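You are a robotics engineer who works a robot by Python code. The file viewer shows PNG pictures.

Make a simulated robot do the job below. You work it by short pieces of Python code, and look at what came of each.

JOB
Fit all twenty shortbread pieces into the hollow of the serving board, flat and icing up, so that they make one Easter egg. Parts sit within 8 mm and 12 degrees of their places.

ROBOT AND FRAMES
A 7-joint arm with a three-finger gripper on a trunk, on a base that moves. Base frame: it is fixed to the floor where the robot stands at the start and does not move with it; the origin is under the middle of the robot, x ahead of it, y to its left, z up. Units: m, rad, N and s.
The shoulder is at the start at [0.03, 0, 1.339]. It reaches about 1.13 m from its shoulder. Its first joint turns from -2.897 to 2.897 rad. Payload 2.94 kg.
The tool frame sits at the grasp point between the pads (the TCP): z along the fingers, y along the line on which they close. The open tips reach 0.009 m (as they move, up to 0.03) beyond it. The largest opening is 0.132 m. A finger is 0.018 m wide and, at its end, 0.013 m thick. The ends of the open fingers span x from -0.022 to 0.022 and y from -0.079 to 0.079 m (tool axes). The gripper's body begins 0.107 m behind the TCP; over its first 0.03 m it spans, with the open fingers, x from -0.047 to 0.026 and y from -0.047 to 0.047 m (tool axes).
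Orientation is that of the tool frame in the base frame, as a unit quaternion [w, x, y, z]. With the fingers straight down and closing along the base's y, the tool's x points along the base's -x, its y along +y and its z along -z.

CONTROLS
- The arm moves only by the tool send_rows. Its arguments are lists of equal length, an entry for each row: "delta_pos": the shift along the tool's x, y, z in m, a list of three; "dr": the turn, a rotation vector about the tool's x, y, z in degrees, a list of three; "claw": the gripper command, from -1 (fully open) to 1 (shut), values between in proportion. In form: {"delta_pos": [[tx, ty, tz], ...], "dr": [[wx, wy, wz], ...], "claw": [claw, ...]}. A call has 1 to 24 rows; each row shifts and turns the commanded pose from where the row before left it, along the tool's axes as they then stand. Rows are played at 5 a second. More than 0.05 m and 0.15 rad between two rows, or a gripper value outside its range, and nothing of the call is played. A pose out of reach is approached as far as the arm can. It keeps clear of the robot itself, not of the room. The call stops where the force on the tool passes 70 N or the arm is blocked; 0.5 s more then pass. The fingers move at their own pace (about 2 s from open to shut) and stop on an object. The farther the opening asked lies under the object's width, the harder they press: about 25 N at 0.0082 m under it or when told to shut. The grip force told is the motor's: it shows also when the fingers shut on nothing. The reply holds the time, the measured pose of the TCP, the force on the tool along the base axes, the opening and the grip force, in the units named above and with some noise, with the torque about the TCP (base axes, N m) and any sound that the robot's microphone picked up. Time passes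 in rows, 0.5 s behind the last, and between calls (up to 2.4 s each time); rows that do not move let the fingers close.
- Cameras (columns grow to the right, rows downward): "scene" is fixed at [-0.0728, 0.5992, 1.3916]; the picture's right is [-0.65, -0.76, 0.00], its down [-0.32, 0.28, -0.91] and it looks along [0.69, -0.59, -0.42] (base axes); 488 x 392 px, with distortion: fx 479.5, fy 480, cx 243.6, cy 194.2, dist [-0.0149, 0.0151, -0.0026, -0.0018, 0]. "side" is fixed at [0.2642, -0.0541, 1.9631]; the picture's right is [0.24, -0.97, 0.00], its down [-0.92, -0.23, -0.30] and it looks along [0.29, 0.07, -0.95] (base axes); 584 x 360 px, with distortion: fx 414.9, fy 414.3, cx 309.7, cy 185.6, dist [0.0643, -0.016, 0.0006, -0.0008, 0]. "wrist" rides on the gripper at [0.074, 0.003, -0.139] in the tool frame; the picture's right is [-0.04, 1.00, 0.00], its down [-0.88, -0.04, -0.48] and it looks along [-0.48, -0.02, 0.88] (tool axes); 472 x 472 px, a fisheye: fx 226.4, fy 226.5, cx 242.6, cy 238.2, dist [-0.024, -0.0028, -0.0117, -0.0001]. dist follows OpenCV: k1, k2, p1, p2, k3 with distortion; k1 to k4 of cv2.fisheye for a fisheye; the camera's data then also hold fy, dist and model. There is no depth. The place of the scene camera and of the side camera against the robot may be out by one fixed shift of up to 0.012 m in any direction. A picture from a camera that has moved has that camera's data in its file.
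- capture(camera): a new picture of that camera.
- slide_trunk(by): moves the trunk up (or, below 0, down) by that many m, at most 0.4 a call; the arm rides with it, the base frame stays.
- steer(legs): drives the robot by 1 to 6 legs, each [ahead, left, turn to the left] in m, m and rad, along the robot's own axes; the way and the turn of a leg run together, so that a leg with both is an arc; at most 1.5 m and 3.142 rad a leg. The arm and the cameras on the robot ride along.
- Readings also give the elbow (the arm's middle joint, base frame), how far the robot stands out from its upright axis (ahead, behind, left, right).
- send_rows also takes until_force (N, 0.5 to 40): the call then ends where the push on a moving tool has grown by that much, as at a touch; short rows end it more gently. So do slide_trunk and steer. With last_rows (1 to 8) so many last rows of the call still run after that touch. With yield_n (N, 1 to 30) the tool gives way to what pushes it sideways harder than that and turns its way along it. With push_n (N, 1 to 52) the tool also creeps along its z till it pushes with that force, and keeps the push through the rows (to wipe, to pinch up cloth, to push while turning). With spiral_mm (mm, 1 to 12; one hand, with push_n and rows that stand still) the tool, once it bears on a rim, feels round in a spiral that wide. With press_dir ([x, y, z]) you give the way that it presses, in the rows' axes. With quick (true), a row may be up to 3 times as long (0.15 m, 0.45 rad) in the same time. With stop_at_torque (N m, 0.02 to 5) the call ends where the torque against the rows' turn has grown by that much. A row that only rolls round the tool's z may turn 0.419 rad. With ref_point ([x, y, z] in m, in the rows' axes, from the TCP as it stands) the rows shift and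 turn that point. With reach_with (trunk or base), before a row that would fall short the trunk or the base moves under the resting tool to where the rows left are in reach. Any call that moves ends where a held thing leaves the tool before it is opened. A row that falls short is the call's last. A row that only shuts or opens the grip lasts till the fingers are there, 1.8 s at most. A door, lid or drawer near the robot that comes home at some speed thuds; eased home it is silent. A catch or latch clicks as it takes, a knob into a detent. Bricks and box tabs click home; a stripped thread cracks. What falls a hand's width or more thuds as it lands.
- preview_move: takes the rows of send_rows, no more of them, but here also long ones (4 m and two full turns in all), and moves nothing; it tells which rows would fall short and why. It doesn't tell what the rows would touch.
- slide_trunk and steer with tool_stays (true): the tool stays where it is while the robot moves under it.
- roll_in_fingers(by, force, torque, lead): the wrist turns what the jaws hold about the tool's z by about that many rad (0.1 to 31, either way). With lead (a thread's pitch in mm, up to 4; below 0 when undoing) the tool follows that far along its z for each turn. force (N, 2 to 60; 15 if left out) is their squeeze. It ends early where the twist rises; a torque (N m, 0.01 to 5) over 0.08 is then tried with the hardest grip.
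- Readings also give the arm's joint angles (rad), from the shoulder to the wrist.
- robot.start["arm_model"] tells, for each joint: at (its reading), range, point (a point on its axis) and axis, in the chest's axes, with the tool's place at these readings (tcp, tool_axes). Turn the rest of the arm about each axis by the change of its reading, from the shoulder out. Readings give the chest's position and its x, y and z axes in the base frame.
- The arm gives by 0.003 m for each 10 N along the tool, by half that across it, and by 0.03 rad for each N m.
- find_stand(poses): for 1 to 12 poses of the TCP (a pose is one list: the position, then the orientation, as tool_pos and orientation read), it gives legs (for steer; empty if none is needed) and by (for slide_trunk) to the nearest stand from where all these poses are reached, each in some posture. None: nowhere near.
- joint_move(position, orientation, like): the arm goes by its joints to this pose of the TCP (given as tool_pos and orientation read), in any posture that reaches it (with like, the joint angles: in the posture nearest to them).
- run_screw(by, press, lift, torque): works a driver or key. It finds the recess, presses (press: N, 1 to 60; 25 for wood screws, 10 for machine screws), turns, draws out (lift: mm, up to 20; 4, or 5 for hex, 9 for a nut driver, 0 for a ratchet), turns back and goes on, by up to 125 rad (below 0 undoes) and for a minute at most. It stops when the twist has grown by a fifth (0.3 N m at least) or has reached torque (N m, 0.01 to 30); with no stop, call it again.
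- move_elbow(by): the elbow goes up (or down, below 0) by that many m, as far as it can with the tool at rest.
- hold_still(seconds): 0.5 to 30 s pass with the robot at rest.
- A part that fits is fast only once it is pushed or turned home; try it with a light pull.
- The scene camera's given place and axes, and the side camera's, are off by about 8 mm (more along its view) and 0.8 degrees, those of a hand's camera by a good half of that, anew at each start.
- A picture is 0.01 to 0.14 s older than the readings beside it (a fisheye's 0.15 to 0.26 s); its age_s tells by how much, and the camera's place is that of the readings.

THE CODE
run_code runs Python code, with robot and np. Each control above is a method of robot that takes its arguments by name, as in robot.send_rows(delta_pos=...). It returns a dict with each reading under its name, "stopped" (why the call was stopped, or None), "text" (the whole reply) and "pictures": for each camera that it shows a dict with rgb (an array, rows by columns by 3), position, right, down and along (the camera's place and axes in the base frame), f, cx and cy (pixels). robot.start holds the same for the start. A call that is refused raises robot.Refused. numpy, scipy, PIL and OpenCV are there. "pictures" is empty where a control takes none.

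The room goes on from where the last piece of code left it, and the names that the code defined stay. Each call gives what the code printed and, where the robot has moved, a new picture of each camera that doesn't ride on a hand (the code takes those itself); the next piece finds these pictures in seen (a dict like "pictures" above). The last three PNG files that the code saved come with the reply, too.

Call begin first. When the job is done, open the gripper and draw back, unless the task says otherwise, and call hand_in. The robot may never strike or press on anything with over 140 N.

Request:
begin()

```text
The code runs in /workdir/runs/start0.
time_s: 0.0
tool_pos: [0.4131, -0.3373, 1.1539]
orientation: [0.0, 0.0, 1.0, 0.001]
contact_force: [0.0, 0.3, -0.2]
wrist_torque: [0.03, 0.01, 0.0]
grip_width: 0.1321
gripper_force: 0.0
joint angles: [0.724, 0.147, 0.524, 1.759, 0.002, 0.71, -0.726]
elbow: [0.1827, -0.1347, 1.7083]
trunk travel left (down, up): [-0.403, 0.137]
robot x, y, heading: [0.002, 0.0009, -0.0]
stands out: [0.48, 0.27, 0.271, 0.425]
chest position: [0.0043, -0.0018, 1.339]
chest axes: [[1.0, 0.0, -0.0033], [0.0, 1.0, 0.0015], [0.0033, -0.0015, 1.0]]
at 0 s; pictures: scene, side
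```

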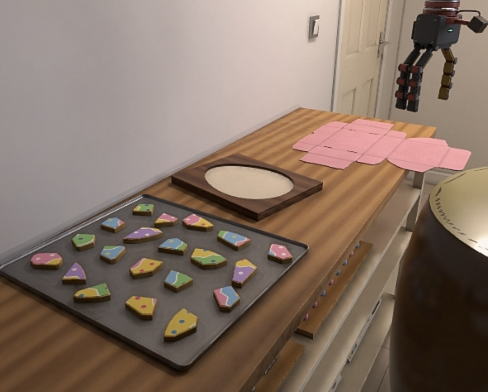

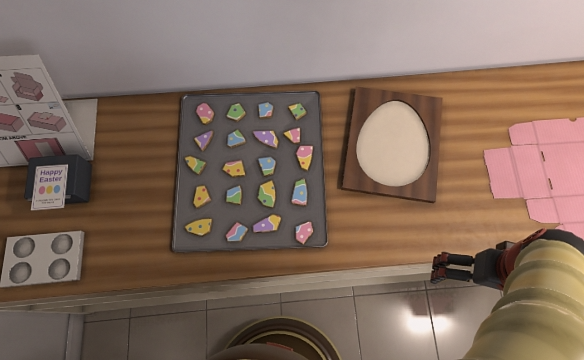

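```python
import numpy as np, cv2, os, time
from PIL import Image
print(robot.start.keys())
for k,v in robot.start.items():
    if k!='pictures': print(k, v)
for k,v in robot.start['pictures'].items():
    print(k, {a:(b if a!='rgb' else b.shape) for a,b in v.items()})
print([m for m in dir(robot) if not m.startswith('_')])
print(os.getcwd(), os.listdir('.'))
s=robot.start['pictures']['side']['rgb']
Image.fromarray(cv2.resize(s[70:270,150:460],None,fx=4,fy=4,interpolation=cv2.INTER_CUBIC)).save('side0.png')
r=robot.capture(camera='wrist')
print(r.keys())
w=r['pictures']['wrist']
print({a:(b if a!='rgb' else b.shape) for a,b in w.items()})
Image.fromarray(cv2.resize(w['rgb'],None,fx=2,fy=2,interpolation=cv2.INTER_CUBIC)).save('w0.png')
```

```text
dict_keys(['stopped', 'text', 'time_s', 'tool_pos', 'orientation', 'contact_force', 'wrist_torque', 'grip_width', 'gripper_force', 'joint angles', 'elbow', 'trunk travel left (down, up)', 'robot x, y, heading', 'stands out', 'chest position', 'chest axes', 'pictures', 'arm_model'])
stopped None
text time_s: 0.0
tool_pos: [0.4131, -0.3373, 1.1539]
orientation: [0.0, 0.0, 1.0, 0.001]
contact_force: [0.0, 0.3, -0.2]
wrist_torque: [0.03, 0.01, 0.0]
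grip_width: 0.1321
gripper_force: 0.0
joint angles: [0.724, 0.147, 0.524, 1.759, 0.002, 0.71, -0.726]
elbow: [0.1827, -0.1347, 1.7083]
trunk travel left (down, up): [-0.403, 0.137]
robot x, y, heading: [0.002, 0.0009, -0.0]
stands out: [0.48, 0.27, 0.271, 0.425]
chest position: [0.0043, -0.0018, 1.339]
chest axes: [[1.0, 0.0, -0.0033], [0.0, 1.0, 0.0015], [0.0033, -0.0015, 1.0]]
time_s 0.0
tool_pos [0.4131, -0.3373, 1.1539]
orientation [0.0, 0.0, 1.0, 0.001]
contact_force [0.0, 0.3, -0.2]
wrist_torque [0.03, 0.01, 0.0]
grip_width 0.1321
gripper_force 0.0
joint angles [0.724, 0.147, 0.524, 1.759, 0.002, 0.71, -0.726]
elbow [0.1827, -0.1347, 1.7083]
trunk travel left (down, up) [-0.403, 0.137]
robot x, y, heading [0.002, 0.0009, -0.0]
stands out [0.48, 0.27, 0.271, 0.425]
chest position [0.0043, -0.0018, 1.339]
chest axes [[1.0, 0.0, -0.0033], [0.0, 1.0, 0.0015], [0.0033, -0.0015, 1.0]]
arm_model {'at': [0.72396, 0.14731, 0.52273, 1.75912, 0.00157, 0.71035, -0.72518], 'range': [[-2.86234, 2.86234], [-1.46608, 2.05949], [-0.45379, 1.65806], [0.03491, 2.56563], [-2.86234, 2.86234], [-2.00713, 2.00713], [-3.00197, 3.00197]], 'point': [[0.0261, 0.0018, -0.1768], [0.0256, 0.002, 0.0012], [0.0494, -0.0194, 0.2225], [0.1773, -0.1327, 0.3725], [0.2658, -0.2108, 0.3001], [0.404, -0.3327, 0.0883], [0.4044, -0.3328, 0.0183]], 'axis': [[0.0033, -0.0015, -1.0], [0.6624, 0.7492, 0.0011], [0.6624, 0.7492, 0.0011], [0.6624, 0.7492, 0.0011], [0.4922, -0.4341, -0.7545], [0.6633, 0.7484, 0.0021], [0.0056, -0.0021, -1.0]], 'slides': [False, False, False, False, False, False, False], 'tcp': [0.4055, -0.3333, -0.1797], 'tool_axes': [[-1.0, 0.0, -0.0056], [0.0, 1.0, -0.0021], [0.0056, -0.0021, -1.0]]}
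scene {'position': array([-0.0728,  0.5992,  1.3916]), 'right': array([-0.653 , -0.7574,  0.    ]), 'down': array([-0.3208,  0.2766, -0.9059]), 'along': array([ 0.6861, -0.5915, -0.4235]), 'f': 479.5, 'cx': 243.6, 'cy': 194.2, 'fy': 480.0, 'dist': array([-0.0149,  0.0151, -0.0026, -0.0018,  0.    ]), 'model': 'radial', 'age_s': 0.028, 'rgb': (392, 488, 3)}
wrist {'position': array([ 0.3398, -0.3334,  1.2937]), 'right': array([4.380e-02, 9.991e-01, 7.000e-04]), 'down': array([ 0.8792, -0.0389,  0.4749]), 'along': array([ 0.4744, -0.0203, -0.88  ]), 'f': 226.4, 'cx': 242.6, 'cy': 238.2, 'fy': 226.5, 'dist': array([-0.024 , -0.0028, -0.0117, -0.0001]), 'model': 'fisheye', 'age_s': 0.213, 'rgb': (472, 472, 3)}
side {'position': array([ 0.2642, -0.0541,  1.9631]), 'right': array([ 0.2436, -0.9699,  0.    ]), 'down': array([-0.9246, -0.2322, -0.302 ]), 'along': array([ 0.293 ,  0.0736, -0.9533]), 'f': 414.9, 'cx': 309.7, 'cy': 185.6, 'fy': 414.3, 'dist': array([ 0.0643, -0.016 ,  0.0006, -0.0008,  0.    ]), 'model': 'radial', 'age_s': 0.046, 'rgb': (360, 584, 3)}
['Refused', 'start']
/workdir/runs/start0 ['now.json', '.link', '.new', '.mark', '.shown', 'printed.txt', 'pics']
dict_keys(['stopped', 'text', 'taken', 'pictures'])
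{'position': array([ 0.3398, -0.3334,  1.2937]), 'right': array([4.380e-02, 9.991e-01, 7.000e-04]), 'down': array([ 0.8792, -0.0389,  0.4749]), 'along': array([ 0.4744, -0.0203, -0.88  ]), 'f': 226.4, 'cx': 242.6, 'cy': 238.2, 'fy': 226.5, 'dist': array([-0.024 , -0.0028, -0.0117, -0.0001]), 'model': 'fisheye', 'age_s': 0.213, 'rgb': (472, 472, 3)}
at 0 s; pictures: side0.png, w0.png
```

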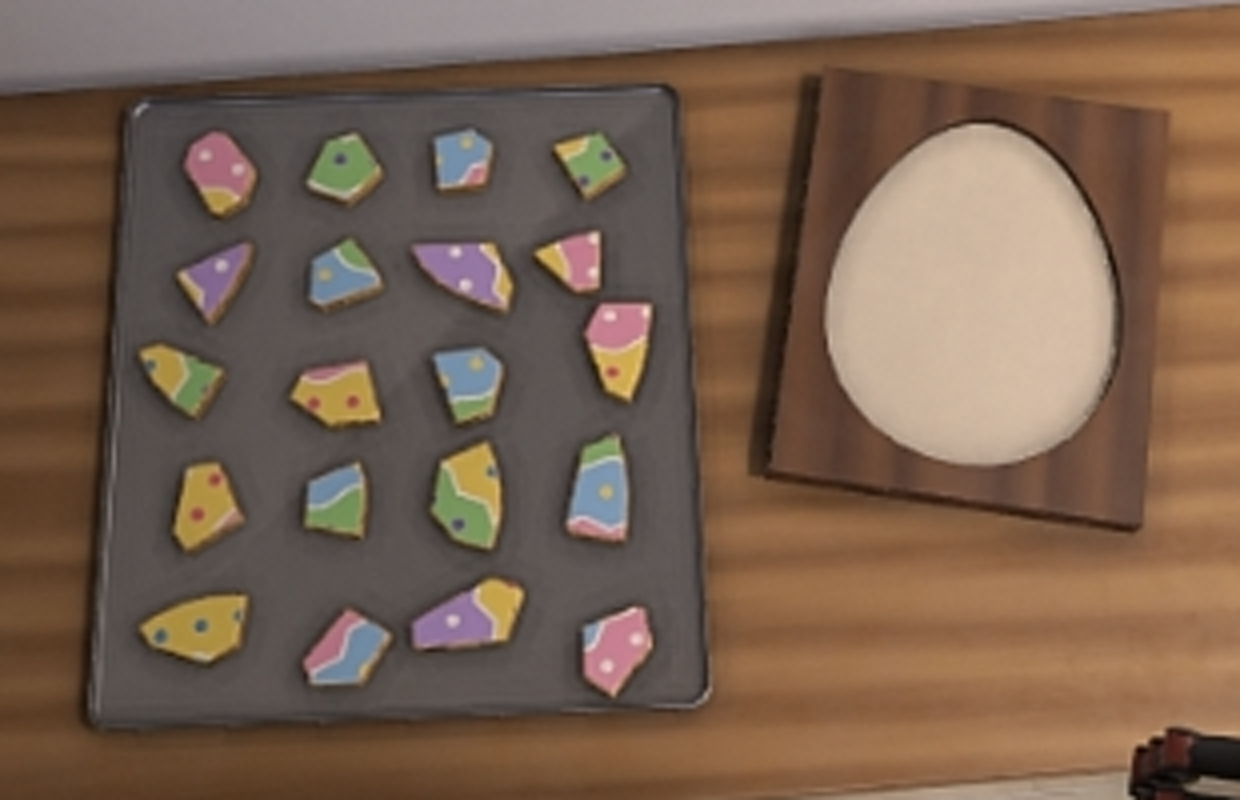

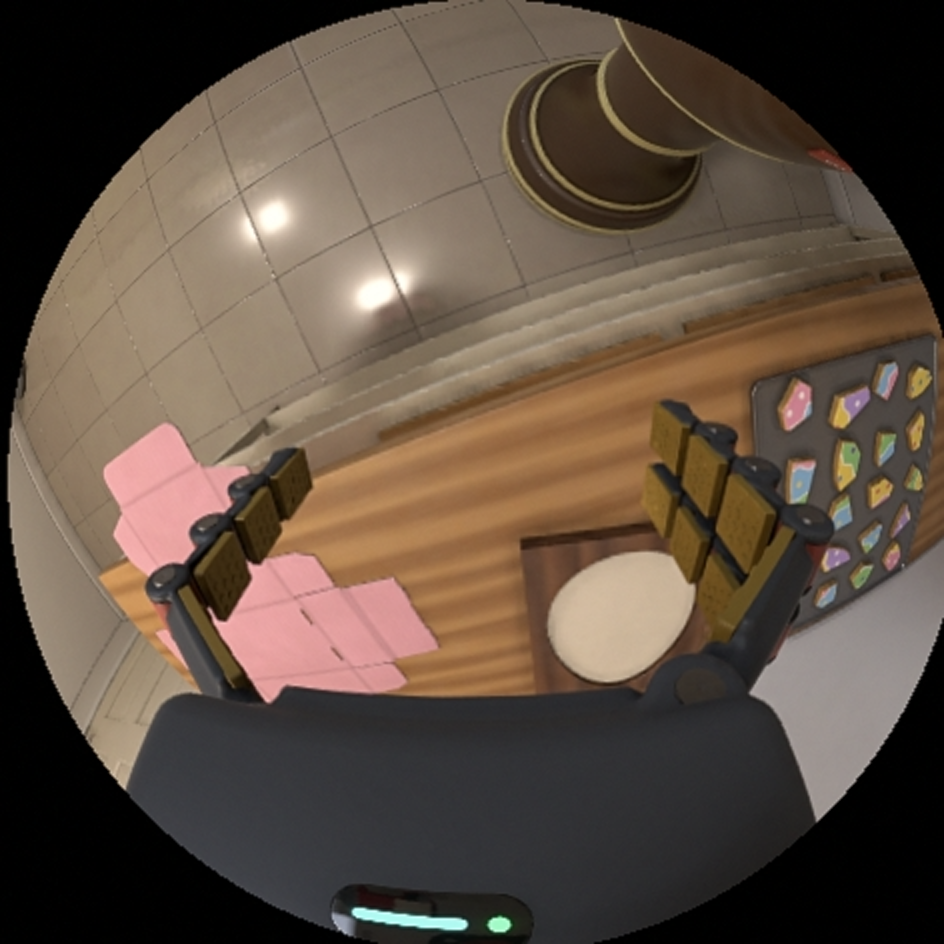

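```python
lib = r'''
import numpy as np, cv2, os, time, pickle
from PIL import Image
from scipy.spatial.transform import Rotation as Rot
def camR(c):
    R=np.stack([c['right'],c['down'],c['along']],1).astype(float)
    u,s,vt=np.linalg.svd(R); return u@vt
def Kof(c): return np.array([[c['f'],0,c['cx']],[0,c['fy'],c['cy']],[0,0,1.]])
def proj(c,P):
    P=np.asarray(P,float); sh=P.shape[:-1]; P=P.reshape(-1,3)
    X=(P-np.asarray(c['position']))@camR(c)
    d=np.asarray(c['dist'])
    if c['model']=='fisheye':
        r=np.hypot(X[:,0],X[:,1])+1e-12; th=np.arctan2(r,X[:,2])
        td=th*(1+d[0]*th**2+d[1]*th**4+d[2]*th**6+d[3]*th**8)
        x=td*X[:,0]/r; y=td*X[:,1]/r
    else:
        a=X[:,0]/X[:,2]; b=X[:,1]/X[:,2]; r2=a*a+b*b
        k=1+d[0]*r2+d[1]*r2**2+d[4]*r2**3
        x=a*k+2*d[2]*a*b+d[3]*(r2+2*a*a); y=b*k+d[2]*(r2+2*b*b)+2*d[3]*a*b
    return np.stack([c['f']*x+c['cx'],c['fy']*y+c['cy']],1).reshape(sh+(2,))
def rays(c,uv):
    uv=np.asarray(uv,float).reshape(-1,2); d=np.asarray(c['dist'])
    if c['model']=='fisheye':
        x=(uv[:,0]-c['cx'])/c['f']; y=(uv[:,1]-c['cy'])/c['fy']; td=np.hypot(x,y)+1e-12; th=td.copy()
        for i in range(15):
            f=th*(1+d[0]*th**2+d[1]*th**4+d[2]*th**6+d[3]*th**8)-td
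            th=th-f/(1+3*d[0]*th**2+5*d[1]*th**4+7*d[2]*th**6+9*d[3]*th**8)
        X=np.stack([np.sin(th)*x/td,np.sin(th)*y/td,np.cos(th)],1)
    else:
        p=cv2.undistortPoints(uv.reshape(-1,1,2),Kof(c),d).reshape(-1,2)
        X=np.c_[p,np.ones(len(p))]; X/=np.linalg.norm(X,axis=1)[:,None]
    return X@camR(c).T
def onplane(c,uv,z):
    D=rays(c,uv); o=np.asarray(c['position']); t=(z-o[2])/D[:,2]
    return o+D*t[:,None]
def tri(obs):
    A=np.zeros((3,3)); b=np.zeros(3)
    for c,uv in obs:
        d=rays(c,uv)[0]; M=np.eye(3)-np.outer(d,d); A+=M; b+=M@np.asarray(c['position'])
    P=np.linalg.solve(A,b)
    return P,[float(np.linalg.norm(proj(c,P)-uv)) for c,uv in obs]
def ortho(c,z,x0,x1,y0,y1,res=0.0005,interp=cv2.INTER_CUBIC):
    # picture: up=+x, left=+y
    xs=x1-(np.arange(int(round((x1-x0)/res)))+0.5)*res; ys=y1-(np.arange(int(round((y1-y0)/res)))+0.5)*res
    X,Y=np.meshgrid(xs,ys,indexing='ij'); P=np.stack([X,Y,np.full_like(X,z)],-1)
    uv=proj(c,P).astype(np.float32)
    return cv2.remap(c['rgb'],uv[...,0],uv[...,1],interp)
def save(a,name,s=1):
    a=np.clip(a,0,255).astype(np.uint8)
    if s!=1: a=cv2.resize(a,None,fx=s,fy=s,interpolation=cv2.INTER_CUBIC)
    Image.fromarray(a).save(name)
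def q2R(q): return Rot.from_quat([q[1],q[2],q[3],q[0]]).as_matrix()
def R2q(R):
    x,y,z,w=Rot.from_matrix(R).as_quat(); return [float(w),float(x),float(y),float(z)]
'''
open('lib.py','w').write(lib); exec(lib)
S0=robot.start['pictures']['side']; C0=robot.start['pictures']['scene']; W0=robot.start['pictures']['wrist']
sd=lambda u,v:(150+(u+0.5)/4-0.5,70+(v+0.5)/4-0.5)
pairs={'board near left':(sd(768,472),(258,215),(522/2,541/2)),}
print(tri([(S0,np.array(sd(768,472))),(C0,np.array((258,214)))]))
print(tri([(S0,np.array(sd(1143,524))),(C0,np.array((323,182)))]))
print(tri([(S0,np.array(sd(825,68))),(C0,np.array((172,176)))]))
print(tri([(S0,np.array(sd(615,650))),(C0,np.array((281,251)))]))
print(tri([(S0,np.array(sd(200,627))),(C0,np.array((181,322)))]))
print(tri([(S0,np.array(sd(220,170))),(C0,np.array((46,259)))]))
print(tri([(S0,np.array(sd(1143,524))),(W0,np.array((522/2,548/2)))]))
save(C0['rgb'][140:392,0:360],'scene0.png',3.5)
```

```text
(array([ 0.61558874, -0.04993174,  0.89782045]), [3.9144138404213153, 4.750899743515291])
(array([ 0.64162989, -0.29982507,  0.89605889]), [3.9299891175821418, 4.055659360056914])
(array([ 0.9240513 , -0.02245775,  0.8980151 ]), [2.9739365740807977, 3.2890866351893706])
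(array([0.47309715, 0.01954047, 0.89698454]), [4.03342566303144, 5.431853928185529])
(array([0.42163182, 0.28550773, 0.90113584]), [4.221148204303243, 7.170962820509022])
(array([0.73659274, 0.37742372, 0.89972819]), [3.19194503695176, 4.847568294464786])
(array([ 0.62921877, -0.30438613,  0.91354782]), [1.470197030674759, 1.753797977432099])
at 0 s; pictures: scene0.png
```

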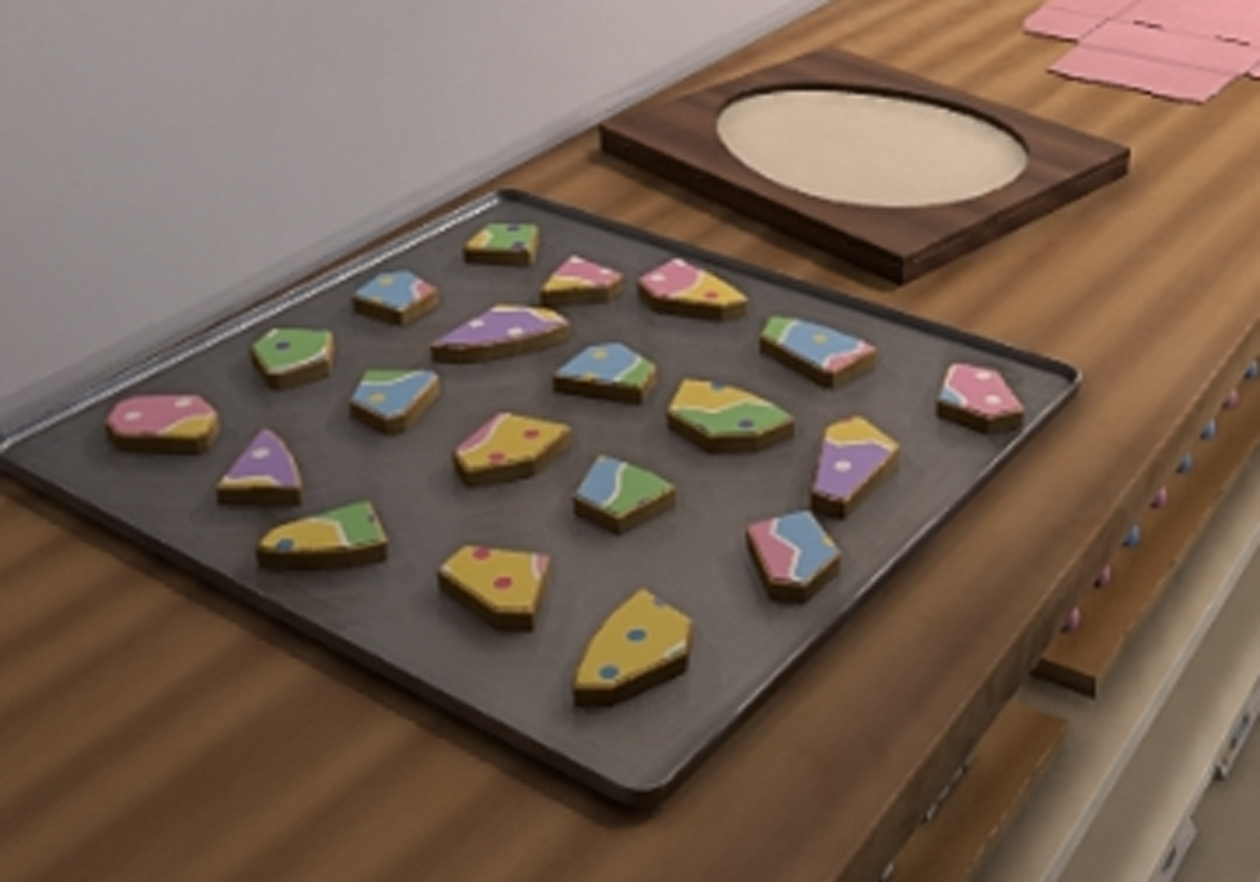

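```python
o=ortho(S0,0.895,0.1,1.15,-0.7,0.7,res=0.001)
o=o.copy()
for x in np.arange(0.1,1.15,0.1):
    r=int((1.15-x)/0.001); cv2.line(o,(0,r),(1400,r),(255,255,255),1); cv2.putText(o,'%.1f'%x,(2,r-2),0,0.5,(255,255,0),1)
for y in np.arange(-0.7,0.71,0.1):
    c=int((0.7-y)/0.001); cv2.line(o,(c,0),(c,1050),(255,255,255),1); cv2.putText(o,'%.1f'%y,(c+2,14),0,0.5,(255,255,0),1)
save(o,'map.png')
def Rdown(yaw):
    return Rot.from_euler('z',yaw,degrees=True).as_matrix()@np.array([[-1,0,0],[0,1,0],[0,0,-1.]])
for P in [[0.9,-0.14,0.9],[0.78,-0.15,0.9],[0.74,0.38,0.9],[0.42,0.28,0.9],[0.47,0.02,0.9],[0.82,0.12,0.9]]:
    r=robot.find_stand(poses=[P+R2q(Rdown(0))]); print(P,r['text'])
r=robot.find_stand(poses=[P+R2q(Rdown(0)) for P in [[0.9,-0.14,0.9],[0.78,-0.15,0.9],[0.74,0.38,0.9],[0.42,0.28,0.9],[0.47,0.02,0.9],[0.82,0.12,0.9]]]); print(r)
```

```text
[0.9, -0.14, 0.9] legs: [[0.15, -0.225, 0.0]]
by: -0.1
[0.78, -0.15, 0.9] legs: [[0.075, 0.0, 0.0]]
by: -0.1
[0.74, 0.38, 0.9] legs: [[0.075, 0.0, 0.0]]
by: -0.1
[0.42, 0.28, 0.9] legs: []
by: 0.0
[0.47, 0.02, 0.9] legs: []
by: 0.0
[0.82, 0.12, 0.9] legs: [[0.075, 0.0, 0.0]]
by: -0.1
{'stopped': None, 'text': 'legs: [[0.075, 0.0, 0.0]]\nby: -0.1', 'legs': [[0.075, 0.0, 0.0]], 'by': -0.1, 'pictures': {}}
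at 0 s; pictures: scene, side, map.png
```

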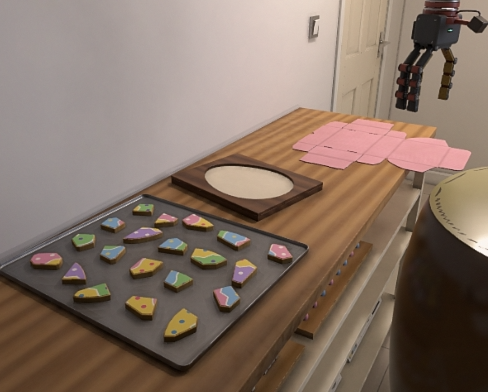

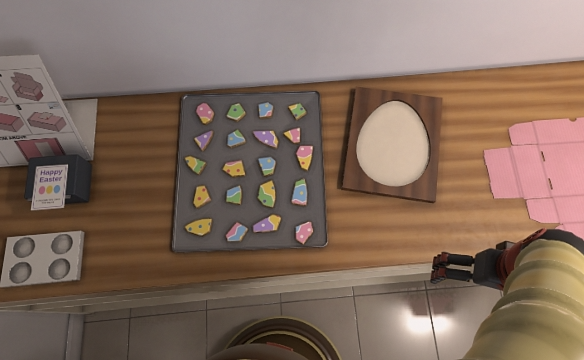

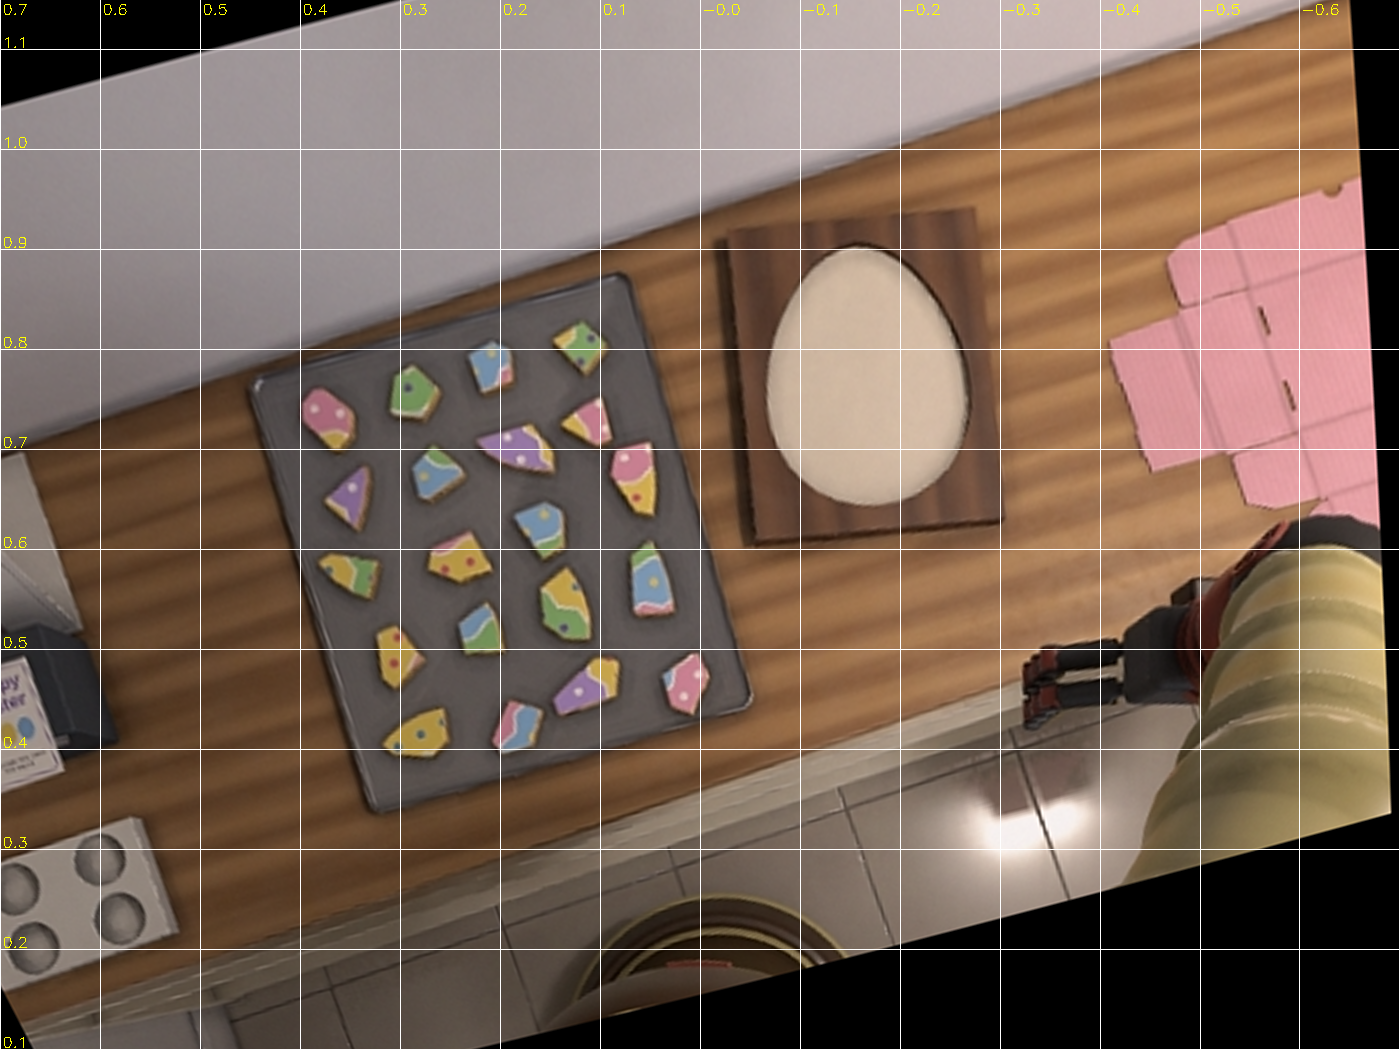

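```python
r=robot.steer(legs=[[0.065,-0.055,0.0]]); print(r['text'])
r=robot.slide_trunk(by=-0.09); print(r['text'])
for P in [[0.9,-0.14,0.9],[0.9,-0.14,1.0],[0.74,0.38,0.9],[0.42,0.28,0.9],[0.47,0.02,0.9],[0.82,0.12,0.9]]:
    r=robot.find_stand(poses=[P+R2q(Rdown(0))]); print(P,r['text'])
```

```text
time_s: 1.8
tool_pos: [0.4783, -0.3915, 1.1555]
orientation: [0.0, 0.0, 1.0, 0.001]
contact_force: [-0.3, -0.3, 0.3]
wrist_torque: [-0.03, -0.02, 0.03]
grip_width: 0.1321
gripper_force: 0.1
joint angles: [0.724, 0.145, 0.522, 1.761, 0.002, 0.712, -0.726]
elbow: [0.2474, -0.1899, 1.7124]
trunk travel left (down, up): [-0.403, 0.137]
robot x, y, heading: [0.0642, -0.0546, 0.0]
stands out: [0.48, 0.298, 0.273, 0.425]
chest position: [0.0702, -0.0576, 1.3389]
chest axes: [[1.0, 0.0, -0.0036], [0.0, 1.0, 0.0017], [0.0036, -0.0017, 1.0]]
time_s: 3.5
tool_pos: [0.4777, -0.3924, 1.0665]
orientation: [0.0, 0.0, 1.0, 0.001]
contact_force: [0.5, -0.2, -0.8]
wrist_torque: [0.02, 0.01, -0.03]
grip_width: 0.1321
gripper_force: 0.1
joint angles: [0.724, 0.143, 0.527, 1.754, 0.002, 0.714, -0.726]
elbow: [0.2486, -0.1896, 1.6199]
trunk travel left (down, up): [-0.313, 0.227]
robot x, y, heading: [0.064, -0.0546, 0.0]
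stands out: [0.479, 0.298, 0.273, 0.425]
chest position: [0.0692, -0.0572, 1.2495]
chest axes: [[1.0, 0.0001, -0.0031], [-0.0001, 1.0, 0.0014], [0.0031, -0.0014, 1.0]]
[0.9, -0.14, 0.9] legs: [[0.075, -0.15, 0.0]]
by: 0.0
[0.9, -0.14, 1.0] legs: [[0.075, -0.15, 0.0]]
by: 0.0
[0.74, 0.38, 0.9] legs: [[0.0, 0.075, 0.0]]
by: 0.0
[0.42, 0.28, 0.9] legs: []
by: 0.0
[0.47, 0.02, 0.9] legs: []
by: 0.0
[0.82, 0.12, 0.9] legs: [[0.0, 0.075, 0.0]]
by: 0.0
at 4 s; pictures: scene, side
```

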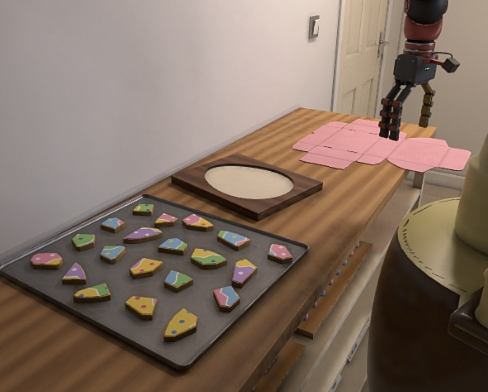

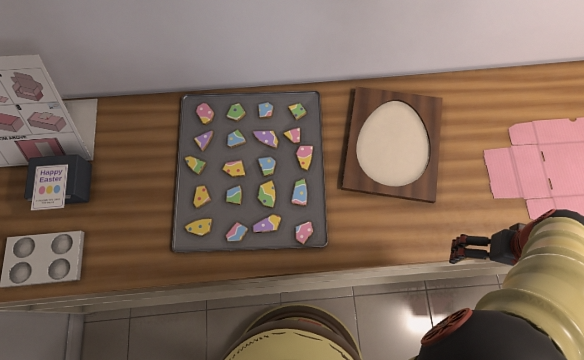

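```python
lib2 = r'''
def Rdown(yaw,tilt=0.0):
    # tilt>0: turn about the tool y so that the camera looks more straight down
    return Rot.from_euler('z',yaw,degrees=True).as_matrix()@np.array([[-1,0,0],[0,1,0],[0,0,-1.]])@Rot.from_euler('y',tilt,degrees=True).as_matrix()
ST={}
def upd(r):
    if 'tool_pos' in r:
        ST['p']=np.array(r['tool_pos']); ST['R']=q2R(r['orientation']); ST['r']=r
    return r
def mkrows(p0,R0,p1,R1,step=0.04,astep=0.12,nmin=1):
    rv=Rot.from_matrix(R0.T@R1).as_rotvec(); d=np.asarray(p1)-p0
    n=max(nmin,int(np.ceil(np.linalg.norm(d)/step)),int(np.ceil(np.linalg.norm(rv)/astep)))
    dp=[];dr=[];R=R0.copy(); dR=Rot.from_rotvec(rv/n).as_matrix()
    for i in range(n):
        dp.append((R.T@(d/n)).tolist()); dr.append(np.degrees(rv/n).tolist()); R=R@dR
    return dp,dr
def preview(p1,R1):
    dp,dr=mkrows(ST['p'],ST['R'],p1,R1,step=0.1,astep=0.3)
    return robot.preview_move(delta_pos=dp,dr=dr,claw=[ST['claw']]*len(dp))
'''
open('lib2.py','w').write(lib2); exec(lib2)
r=upd(robot.hold_still(seconds=0.5)); ST['claw']=-1
for P in [[0.88,-0.15,0.91],[0.88,-0.15,1.0],[0.9,-0.15,1.0],[0.74,0.38,0.9],[0.74,0.38,1.0],[0.42,0.28,0.9],[0.42,0.18,0.9],[0.47,0.02,0.9],[0.81,0.12,0.9]]:
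    r=preview(np.array(P),Rdown(0)); print(P,r['text'])
print(r)
```

```text
[0.88, -0.15, 0.91] every row is in reach
[0.88, -0.15, 1.0] every row is in reach
[0.9, -0.15, 1.0] every row is in reach
[0.74, 0.38, 0.9] every row is in reach
[0.74, 0.38, 1.0] every row is in reach
[0.42, 0.28, 0.9] every row is in reach
[0.42, 0.18, 0.9] every row is in reach
[0.47, 0.02, 0.9] every row is in reach
[0.81, 0.12, 0.9] every row is in reach
{'stopped': None, 'text': 'every row is in reach', 'every row is in reach': '', 'pictures': {}}
at 4 s; pictures: scene, side
```

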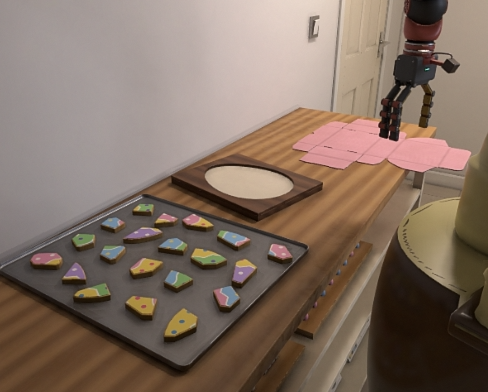

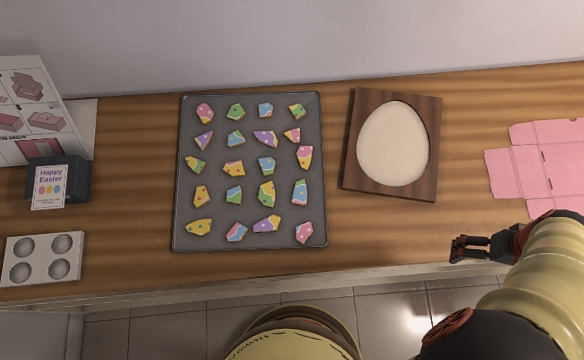

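```python
lib3 = r'''
def send(dp,dr,claw=None,**kw):
    if claw is None: claw=ST['claw']
    cl=[float(claw)]*len(dp) if np.isscalar(claw) else [float(c) for c in claw]
    r=None
    for i in range(0,len(dp),24):
        r=upd(robot.send_rows(delta_pos=dp[i:i+24],dr=dr[i:i+24],claw=cl[i:i+24],**kw))
        ST['claw']=cl[i:i+24][-1]
        if r['stopped']:
            break
    return r
def go(p1,R1=None,claw=None,step=0.035,astep=0.12,nmin=1,**kw):
    if R1 is None: R1=ST['R']
    dp,dr=mkrows(ST['p'],ST['R'],np.array(p1,float),R1,step,astep,nmin)
    r=send(dp,dr,claw,**kw)
    if r['stopped'] and 'until_force' not in kw: print('STOPPED',r['stopped'])
    return r
def err(p1,R1):
    return np.round((ST['p']-np.array(p1))*1000,2), np.round(np.degrees(Rot.from_matrix(ST['R']@R1.T).as_rotvec()),2)
def grip(c):
    return send([[0,0,0]],[[0,0,0]],c)
def cap(name='wrist'):
    c=robot.capture(camera=name)['pictures'][name]
    c=dict(c); c['tp']=ST['p'].copy(); c['tR']=ST['R'].copy(); c['gw']=ST['r']['grip_width']
    return c
'''
open('lib3.py','w').write(lib3); exec(lib3)
P=[0.5,0.2,1.08]; R=Rdown(0)
r=go(P,R); print(r['text']); print(err(P,R))
r=go(P,R); print(err(P,R))
r=go(P,R); print(err(P,R))
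w=cap(); save(w['rgb'],'w.png',2)
print({a:(b if a!='rgb' else b.shape) for a,b in w.items()})
```

```text
time_s: 8.6
tool_pos: [0.5015, 0.2032, 1.0801]
orientation: [0.0, 0.0, 1.0, 0.0]
contact_force: [0.7, 0.8, -0.2]
wrist_torque: [0.0, -0.02, 0.01]
grip_width: 0.1321
gripper_force: 0.1
joint angles: [-0.564, 0.061, 0.538, 1.826, 0.002, 0.714, 0.562]
elbow: [0.2416, 0.0391, 1.6337]
joints allow a turn about the tool's z of: [2.443, -3.491]
trunk travel left (down, up): [-0.313, 0.227]
robot x, y, heading: [0.064, -0.0545, 0.0]
stands out: [0.503, 0.298, 0.347, 0.273]
chest position: [0.0693, -0.0525, 1.2492]
chest axes: [[1.0, 0.0001, -0.0034], [-0.0001, 1.0, -0.0027], [0.0033, 0.0027, 1.0]]
(array([1.5, 3.2, 0.1]), array([0., 0., 0.]))
(array([ 0.7, -0.8,  0.2]), array([0., 0., 0.]))
(array([-2. , -0.6, -1.1]), array([0., 0., 0.]))
{'position': array([0.4255, 0.2033, 1.2187]), 'right': array([ 4.340e-02,  9.991e-01, -4.000e-04]), 'down': array([ 0.8798, -0.0381,  0.4739]), 'along': array([ 0.4734, -0.021 , -0.8806]), 'f': 226.4, 'cx': 242.6, 'cy': 238.2, 'fy': 226.5, 'dist': array([-0.024 , -0.0028, -0.0117, -0.0001]), 'model': 'fisheye', 'age_s': 0.228, 'rgb': (472, 472, 3), 'tp': array([0.498 , 0.1994, 1.0789]), 'tR': array([[-1.,  0.,  0.],
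       [ 0.,  1.,  0.],
       [ 0.,  0., -1.]]), 'gw': 0.1321}
at 10 s; pictures: scene, side, w.png
```

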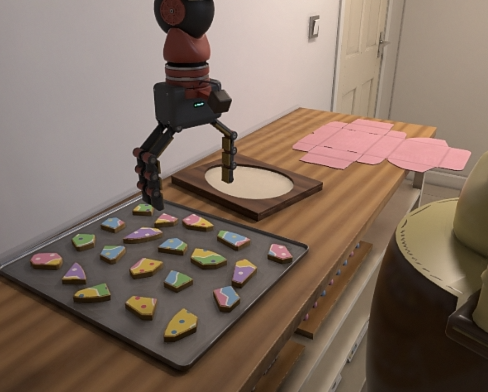

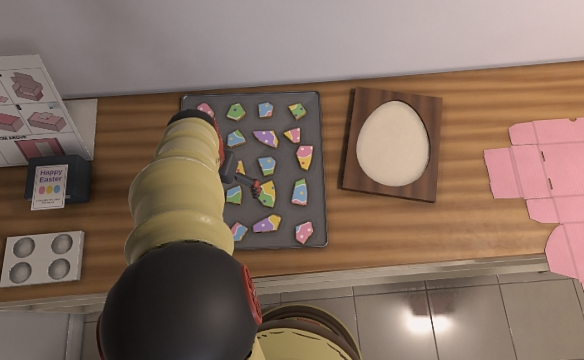

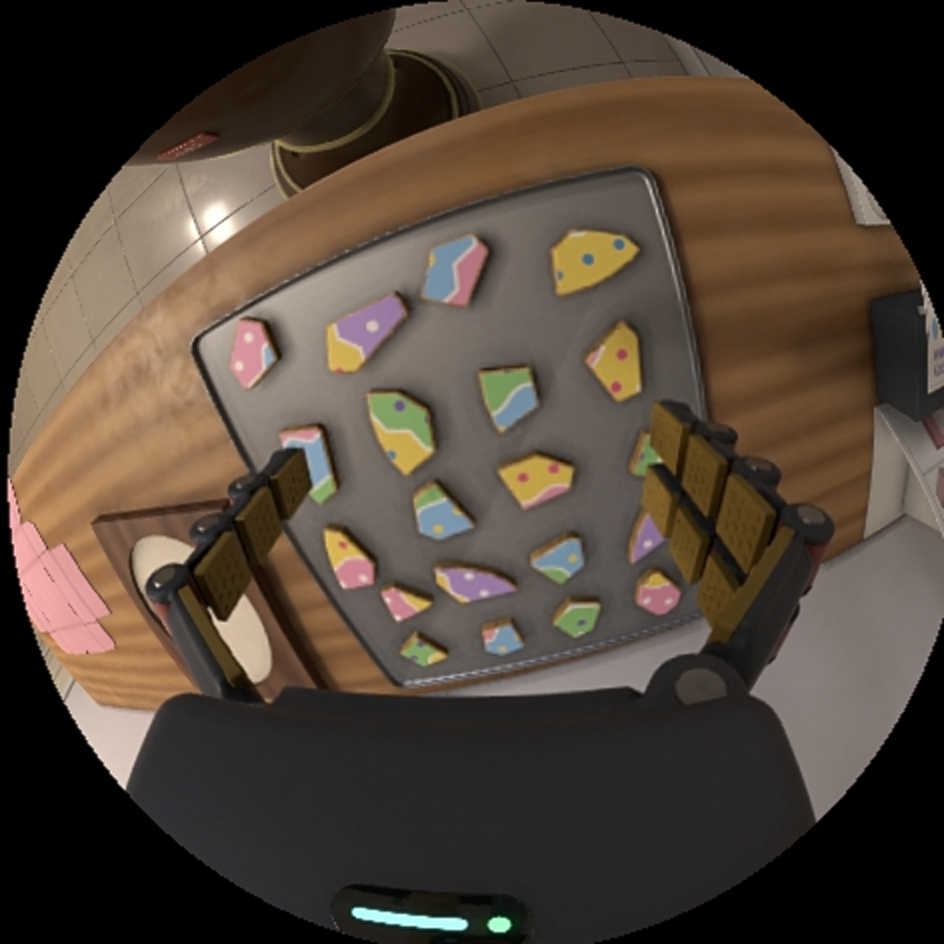

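```python
for i in range(8):
    r=upd(robot.hold_still(seconds=0.5)); w=cap()
    print(r['time_s'],r['tool_pos'],r['orientation'],r['chest position'],r['joint angles'],np.round(w['position'],4),r['contact_force'])
GI=[]
for c in [-1,-0.4,0,0.3,0.6,1.0]:
    r=grip(c); r=upd(robot.hold_still(seconds=0.5))
    w=cap(); s=cap('scene'); GI.append((c,r['grip_width'],w,s)); print(c,r['grip_width'],r['gripper_force'],r['tool_pos'])
save(np.vstack([np.hstack([g[2]['rgb'][120:380,60:430] for g in GI[i:i+3]]) for i in (0,3)]),'gw.png',1.6)
save(np.vstack([np.hstack([g[3]['rgb'][70:230,120:260] for g in GI[i:i+3]]) for i in (0,3)]),'gs.png',3.5)
```

```text
10.9 [0.4978, 0.1992, 1.0791] [0.0, 0.0, 1.0, 0.0] [0.0693, -0.0525, 1.2492] [-0.562, 0.051, 0.541, 1.838, 0.002, 0.709, 0.56] [0.4253 0.2031 1.2189] [0.1, -0.2, 0.0]
11.4 [0.4978, 0.1992, 1.0791] [0.0, 0.0, 1.0, 0.0] [0.0693, -0.0525, 1.2492] [-0.562, 0.051, 0.541, 1.838, 0.002, 0.709, 0.56] [0.4253 0.2031 1.2189] [-0.3, 0.4, -0.4]
11.9 [0.4978, 0.1992, 1.0791] [0.0, 0.0, 1.0, 0.0] [0.0693, -0.0525, 1.2492] [-0.562, 0.051, 0.541, 1.838, 0.002, 0.709, 0.56] [0.4253 0.2031 1.2189] [-0.5, -0.5, 0.3]
12.4 [0.4978, 0.1992, 1.0791] [0.0, 0.0, 1.0, 0.0] [0.0693, -0.0525, 1.2492] [-0.562, 0.051, 0.541, 1.838, 0.002, 0.709, 0.56] [0.4253 0.2031 1.2189] [-0.3, -0.2, 0.4]
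13.0 [0.4978, 0.1992, 1.0791] [0.0, 0.0, 1.0, 0.0] [0.0693, -0.0525, 1.2492] [-0.562, 0.051, 0.541, 1.838, 0.002, 0.709, 0.56] [0.4253 0.2031 1.2189] [0.9, -0.1, -0.7]
13.5 [0.4978, 0.1992, 1.0791] [0.0, 0.0, 1.0, 0.0] [0.0693, -0.0525, 1.2492] [-0.562, 0.051, 0.541, 1.838, 0.002, 0.709, 0.56] [0.4253 0.2031 1.2189] [-0.2, -0.1, -0.6]
14.0 [0.4978, 0.1992, 1.0791] [0.0, 0.0, 1.0, 0.0] [0.0693, -0.0525, 1.2492] [-0.562, 0.051, 0.541, 1.838, 0.002, 0.709, 0.56] [0.4253 0.2031 1.2189] [0.0, 0.0, -1.1]
14.5 [0.4978, 0.1992, 1.0791] [0.0, 0.0, 1.0, 0.0] [0.0693, -0.0525, 1.2492] [-0.562, 0.051, 0.541, 1.838, 0.002, 0.709, 0.56] [0.4253 0.2031 1.2189] [-0.8, 0.4, 0.9]
-1 0.1321 0.1 [0.4978, 0.1992, 1.0791]
-0.4 0.0916 0.0 [0.4976, 0.1996, 1.0791]
0 0.0661 0.1 [0.4979, 0.1995, 1.0786]
0.3 0.0459 0.1 [0.4977, 0.1991, 1.0789]
0.6 0.026 0.1 [0.4986, 0.1995, 1.0801]
1.0 0.0 20.5 [0.4987, 0.1999, 1.0777]
at 23 s; pictures: scene, side, gw.png, gs.png
```

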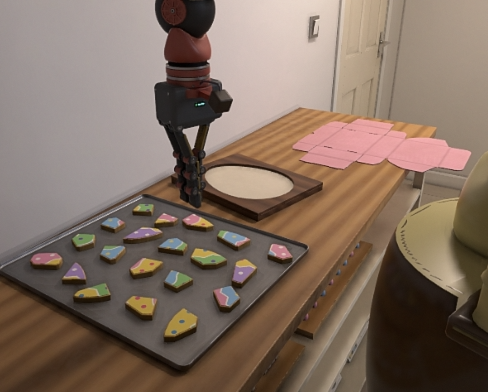

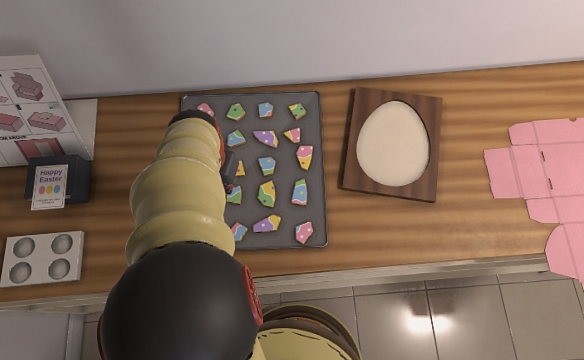

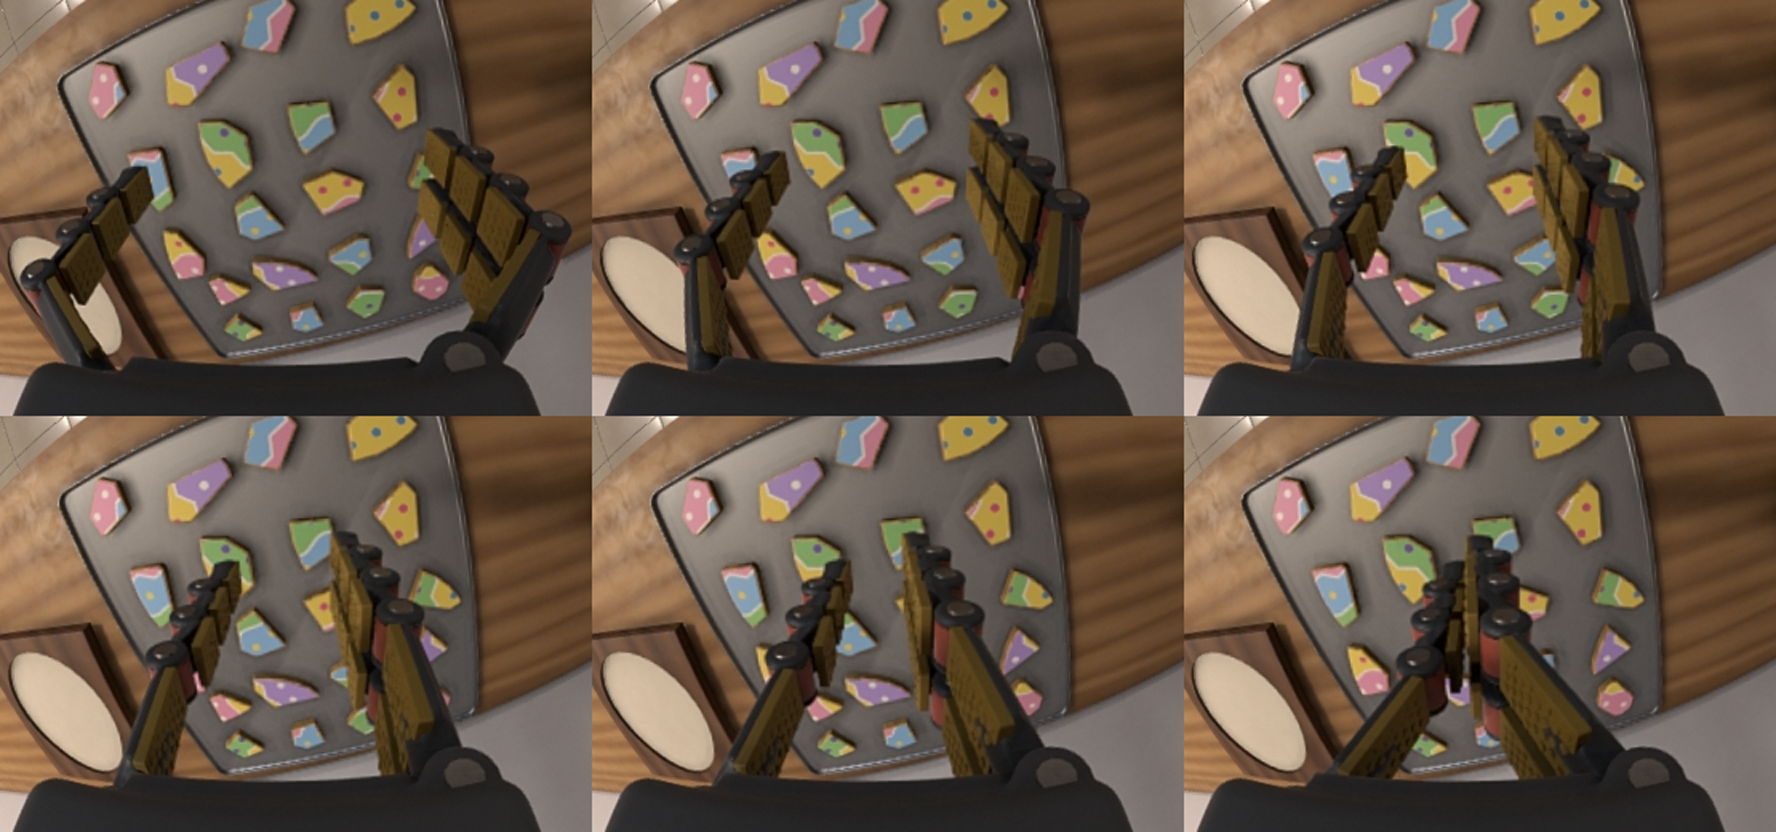

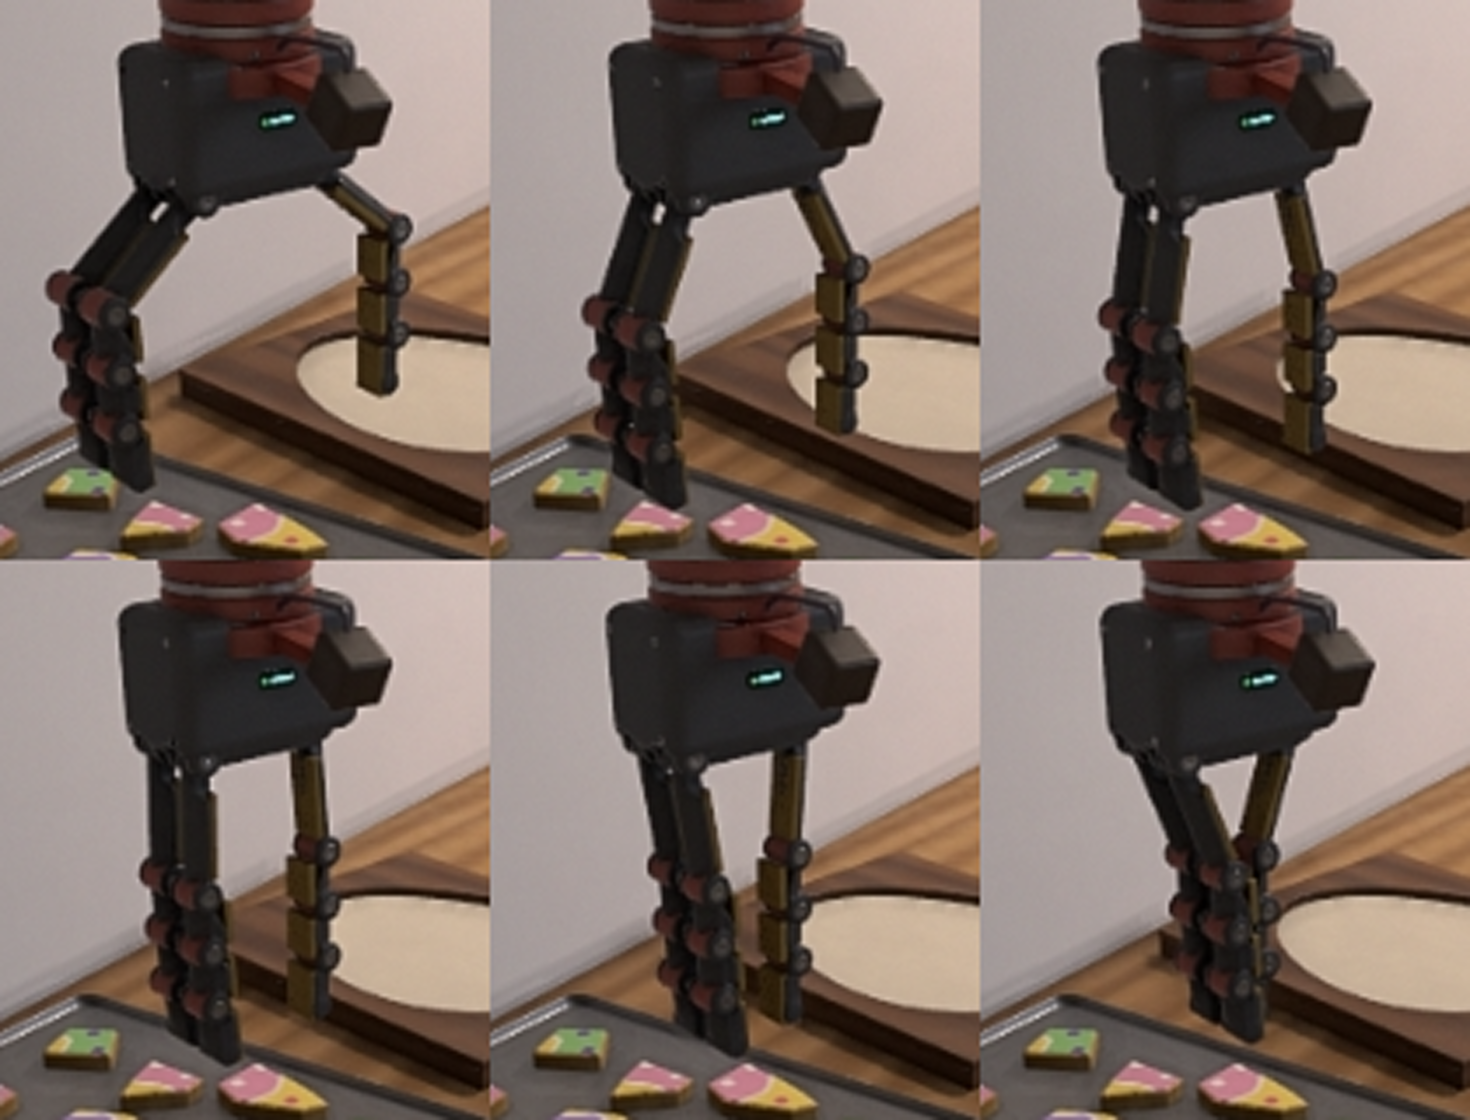

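```python
grip(-1)
V=[]
def shot(P,R,tag=''):
    r=go(P,R)
    upd(robot.hold_still(seconds=0.6))
    w=cap(); w['tag']=tag; w['j']=ST['r']['joint angles']; V.append(w)
    off=ST['R'].T@(w['position']-ST['p']); Rc=ST['R'].T@camR(w)
    print(len(V)-1,err(P,R),np.round(off*1000,1),np.round(Rc[:,2],4),np.round(Rc[:,0],4))
    return w
nrm=np.array([np.cos(np.radians(17.5)),np.sin(np.radians(17.5)),0]); tng=np.array([-nrm[1],nrm[0],0])
def NT(n,t,z): return n*nrm+t*tng+np.array([0,0,z])
for n,t in [(0.5,0.11),(0.5,0.0),(0.5,-0.1),(0.62,-0.1),(0.62,0.0),(0.62,0.11),(0.74,0.11),(0.74,0.0),(0.74,-0.1)]:
    shot(NT(n,t,0.99),Rdown(17.5),'tray')
save(np.vstack([np.hstack([v['rgb'] for v in V[i:i+3]]) for i in (0,3,6)]),'sv.png',1)
```

```text
0 (array([ 0.72, -2.66,  2.5 ]), array([-0.06, -0.36, -0.14])) [  73.6    4.9 -139.3] [-0.476  -0.0205  0.8792] [-4.42e-02  9.99e-01 -7.00e-04]
1 (array([-1.06,  0.85, -2.3 ]), array([ 0.02, -0.11, -0.14])) [  73.3    4.1 -139. ] [-0.4761 -0.0214  0.8791] [-4.42e-02  9.99e-01  4.00e-04]
2 (array([-0.03,  1.92,  0.3 ]), array([ 0.17,  0.37, -0.01])) [  73.9    3.9 -139.2] [-0.4757 -0.0202  0.8794] [-4.350e-02  9.991e-01 -5.000e-04]
3 (array([-0.38, -1.47, -0.4 ]), array([-0.19, -0.26,  0.56])) [  74.1    3.8 -139.3] [-0.4738 -0.0202  0.8804] [-4.39e-02  9.99e-01 -7.00e-04]
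4 (array([-1.1 ,  0.56, -0.1 ]), array([ 0.  ,  0.  , -0.14])) [  73.4    3.1 -139.4] [-0.476  -0.0175  0.8793] [-0.0403  0.9992 -0.0019]
5 (array([2.27, 1.95, 3.5 ]), array([ 0.  ,  0.  , -0.14])) [  73.1    3.7 -137.8] [-0.4745 -0.0198  0.88  ] [-4.210e-02  9.991e-01 -2.000e-04]
6 (array([ 0.33, -0.53, -1.5 ]), array([ 0.  ,  0.  , -0.14])) [  74.2    1.8 -138.5] [-0.477  -0.0197  0.8787] [-4.190e-02  9.991e-01 -4.000e-04]
7 (array([-0.35, -2.32,  1.3 ]), array([ 0.  ,  0.  , -0.14])) [  73.2    1.3 -138.5] [-0.4769 -0.0184  0.8788] [-0.0419  0.9991 -0.0018]
8 (array([ 1.88,  0.85, -1.2 ]), array([ 0.  ,  0.  , -0.14])) [  73.1    2.6 -139.9] [-0.4757 -0.0203  0.8794] [-4.210e-02  9.991e-01  3.000e-04]
at 45 s; pictures: scene, side, sv.png
```

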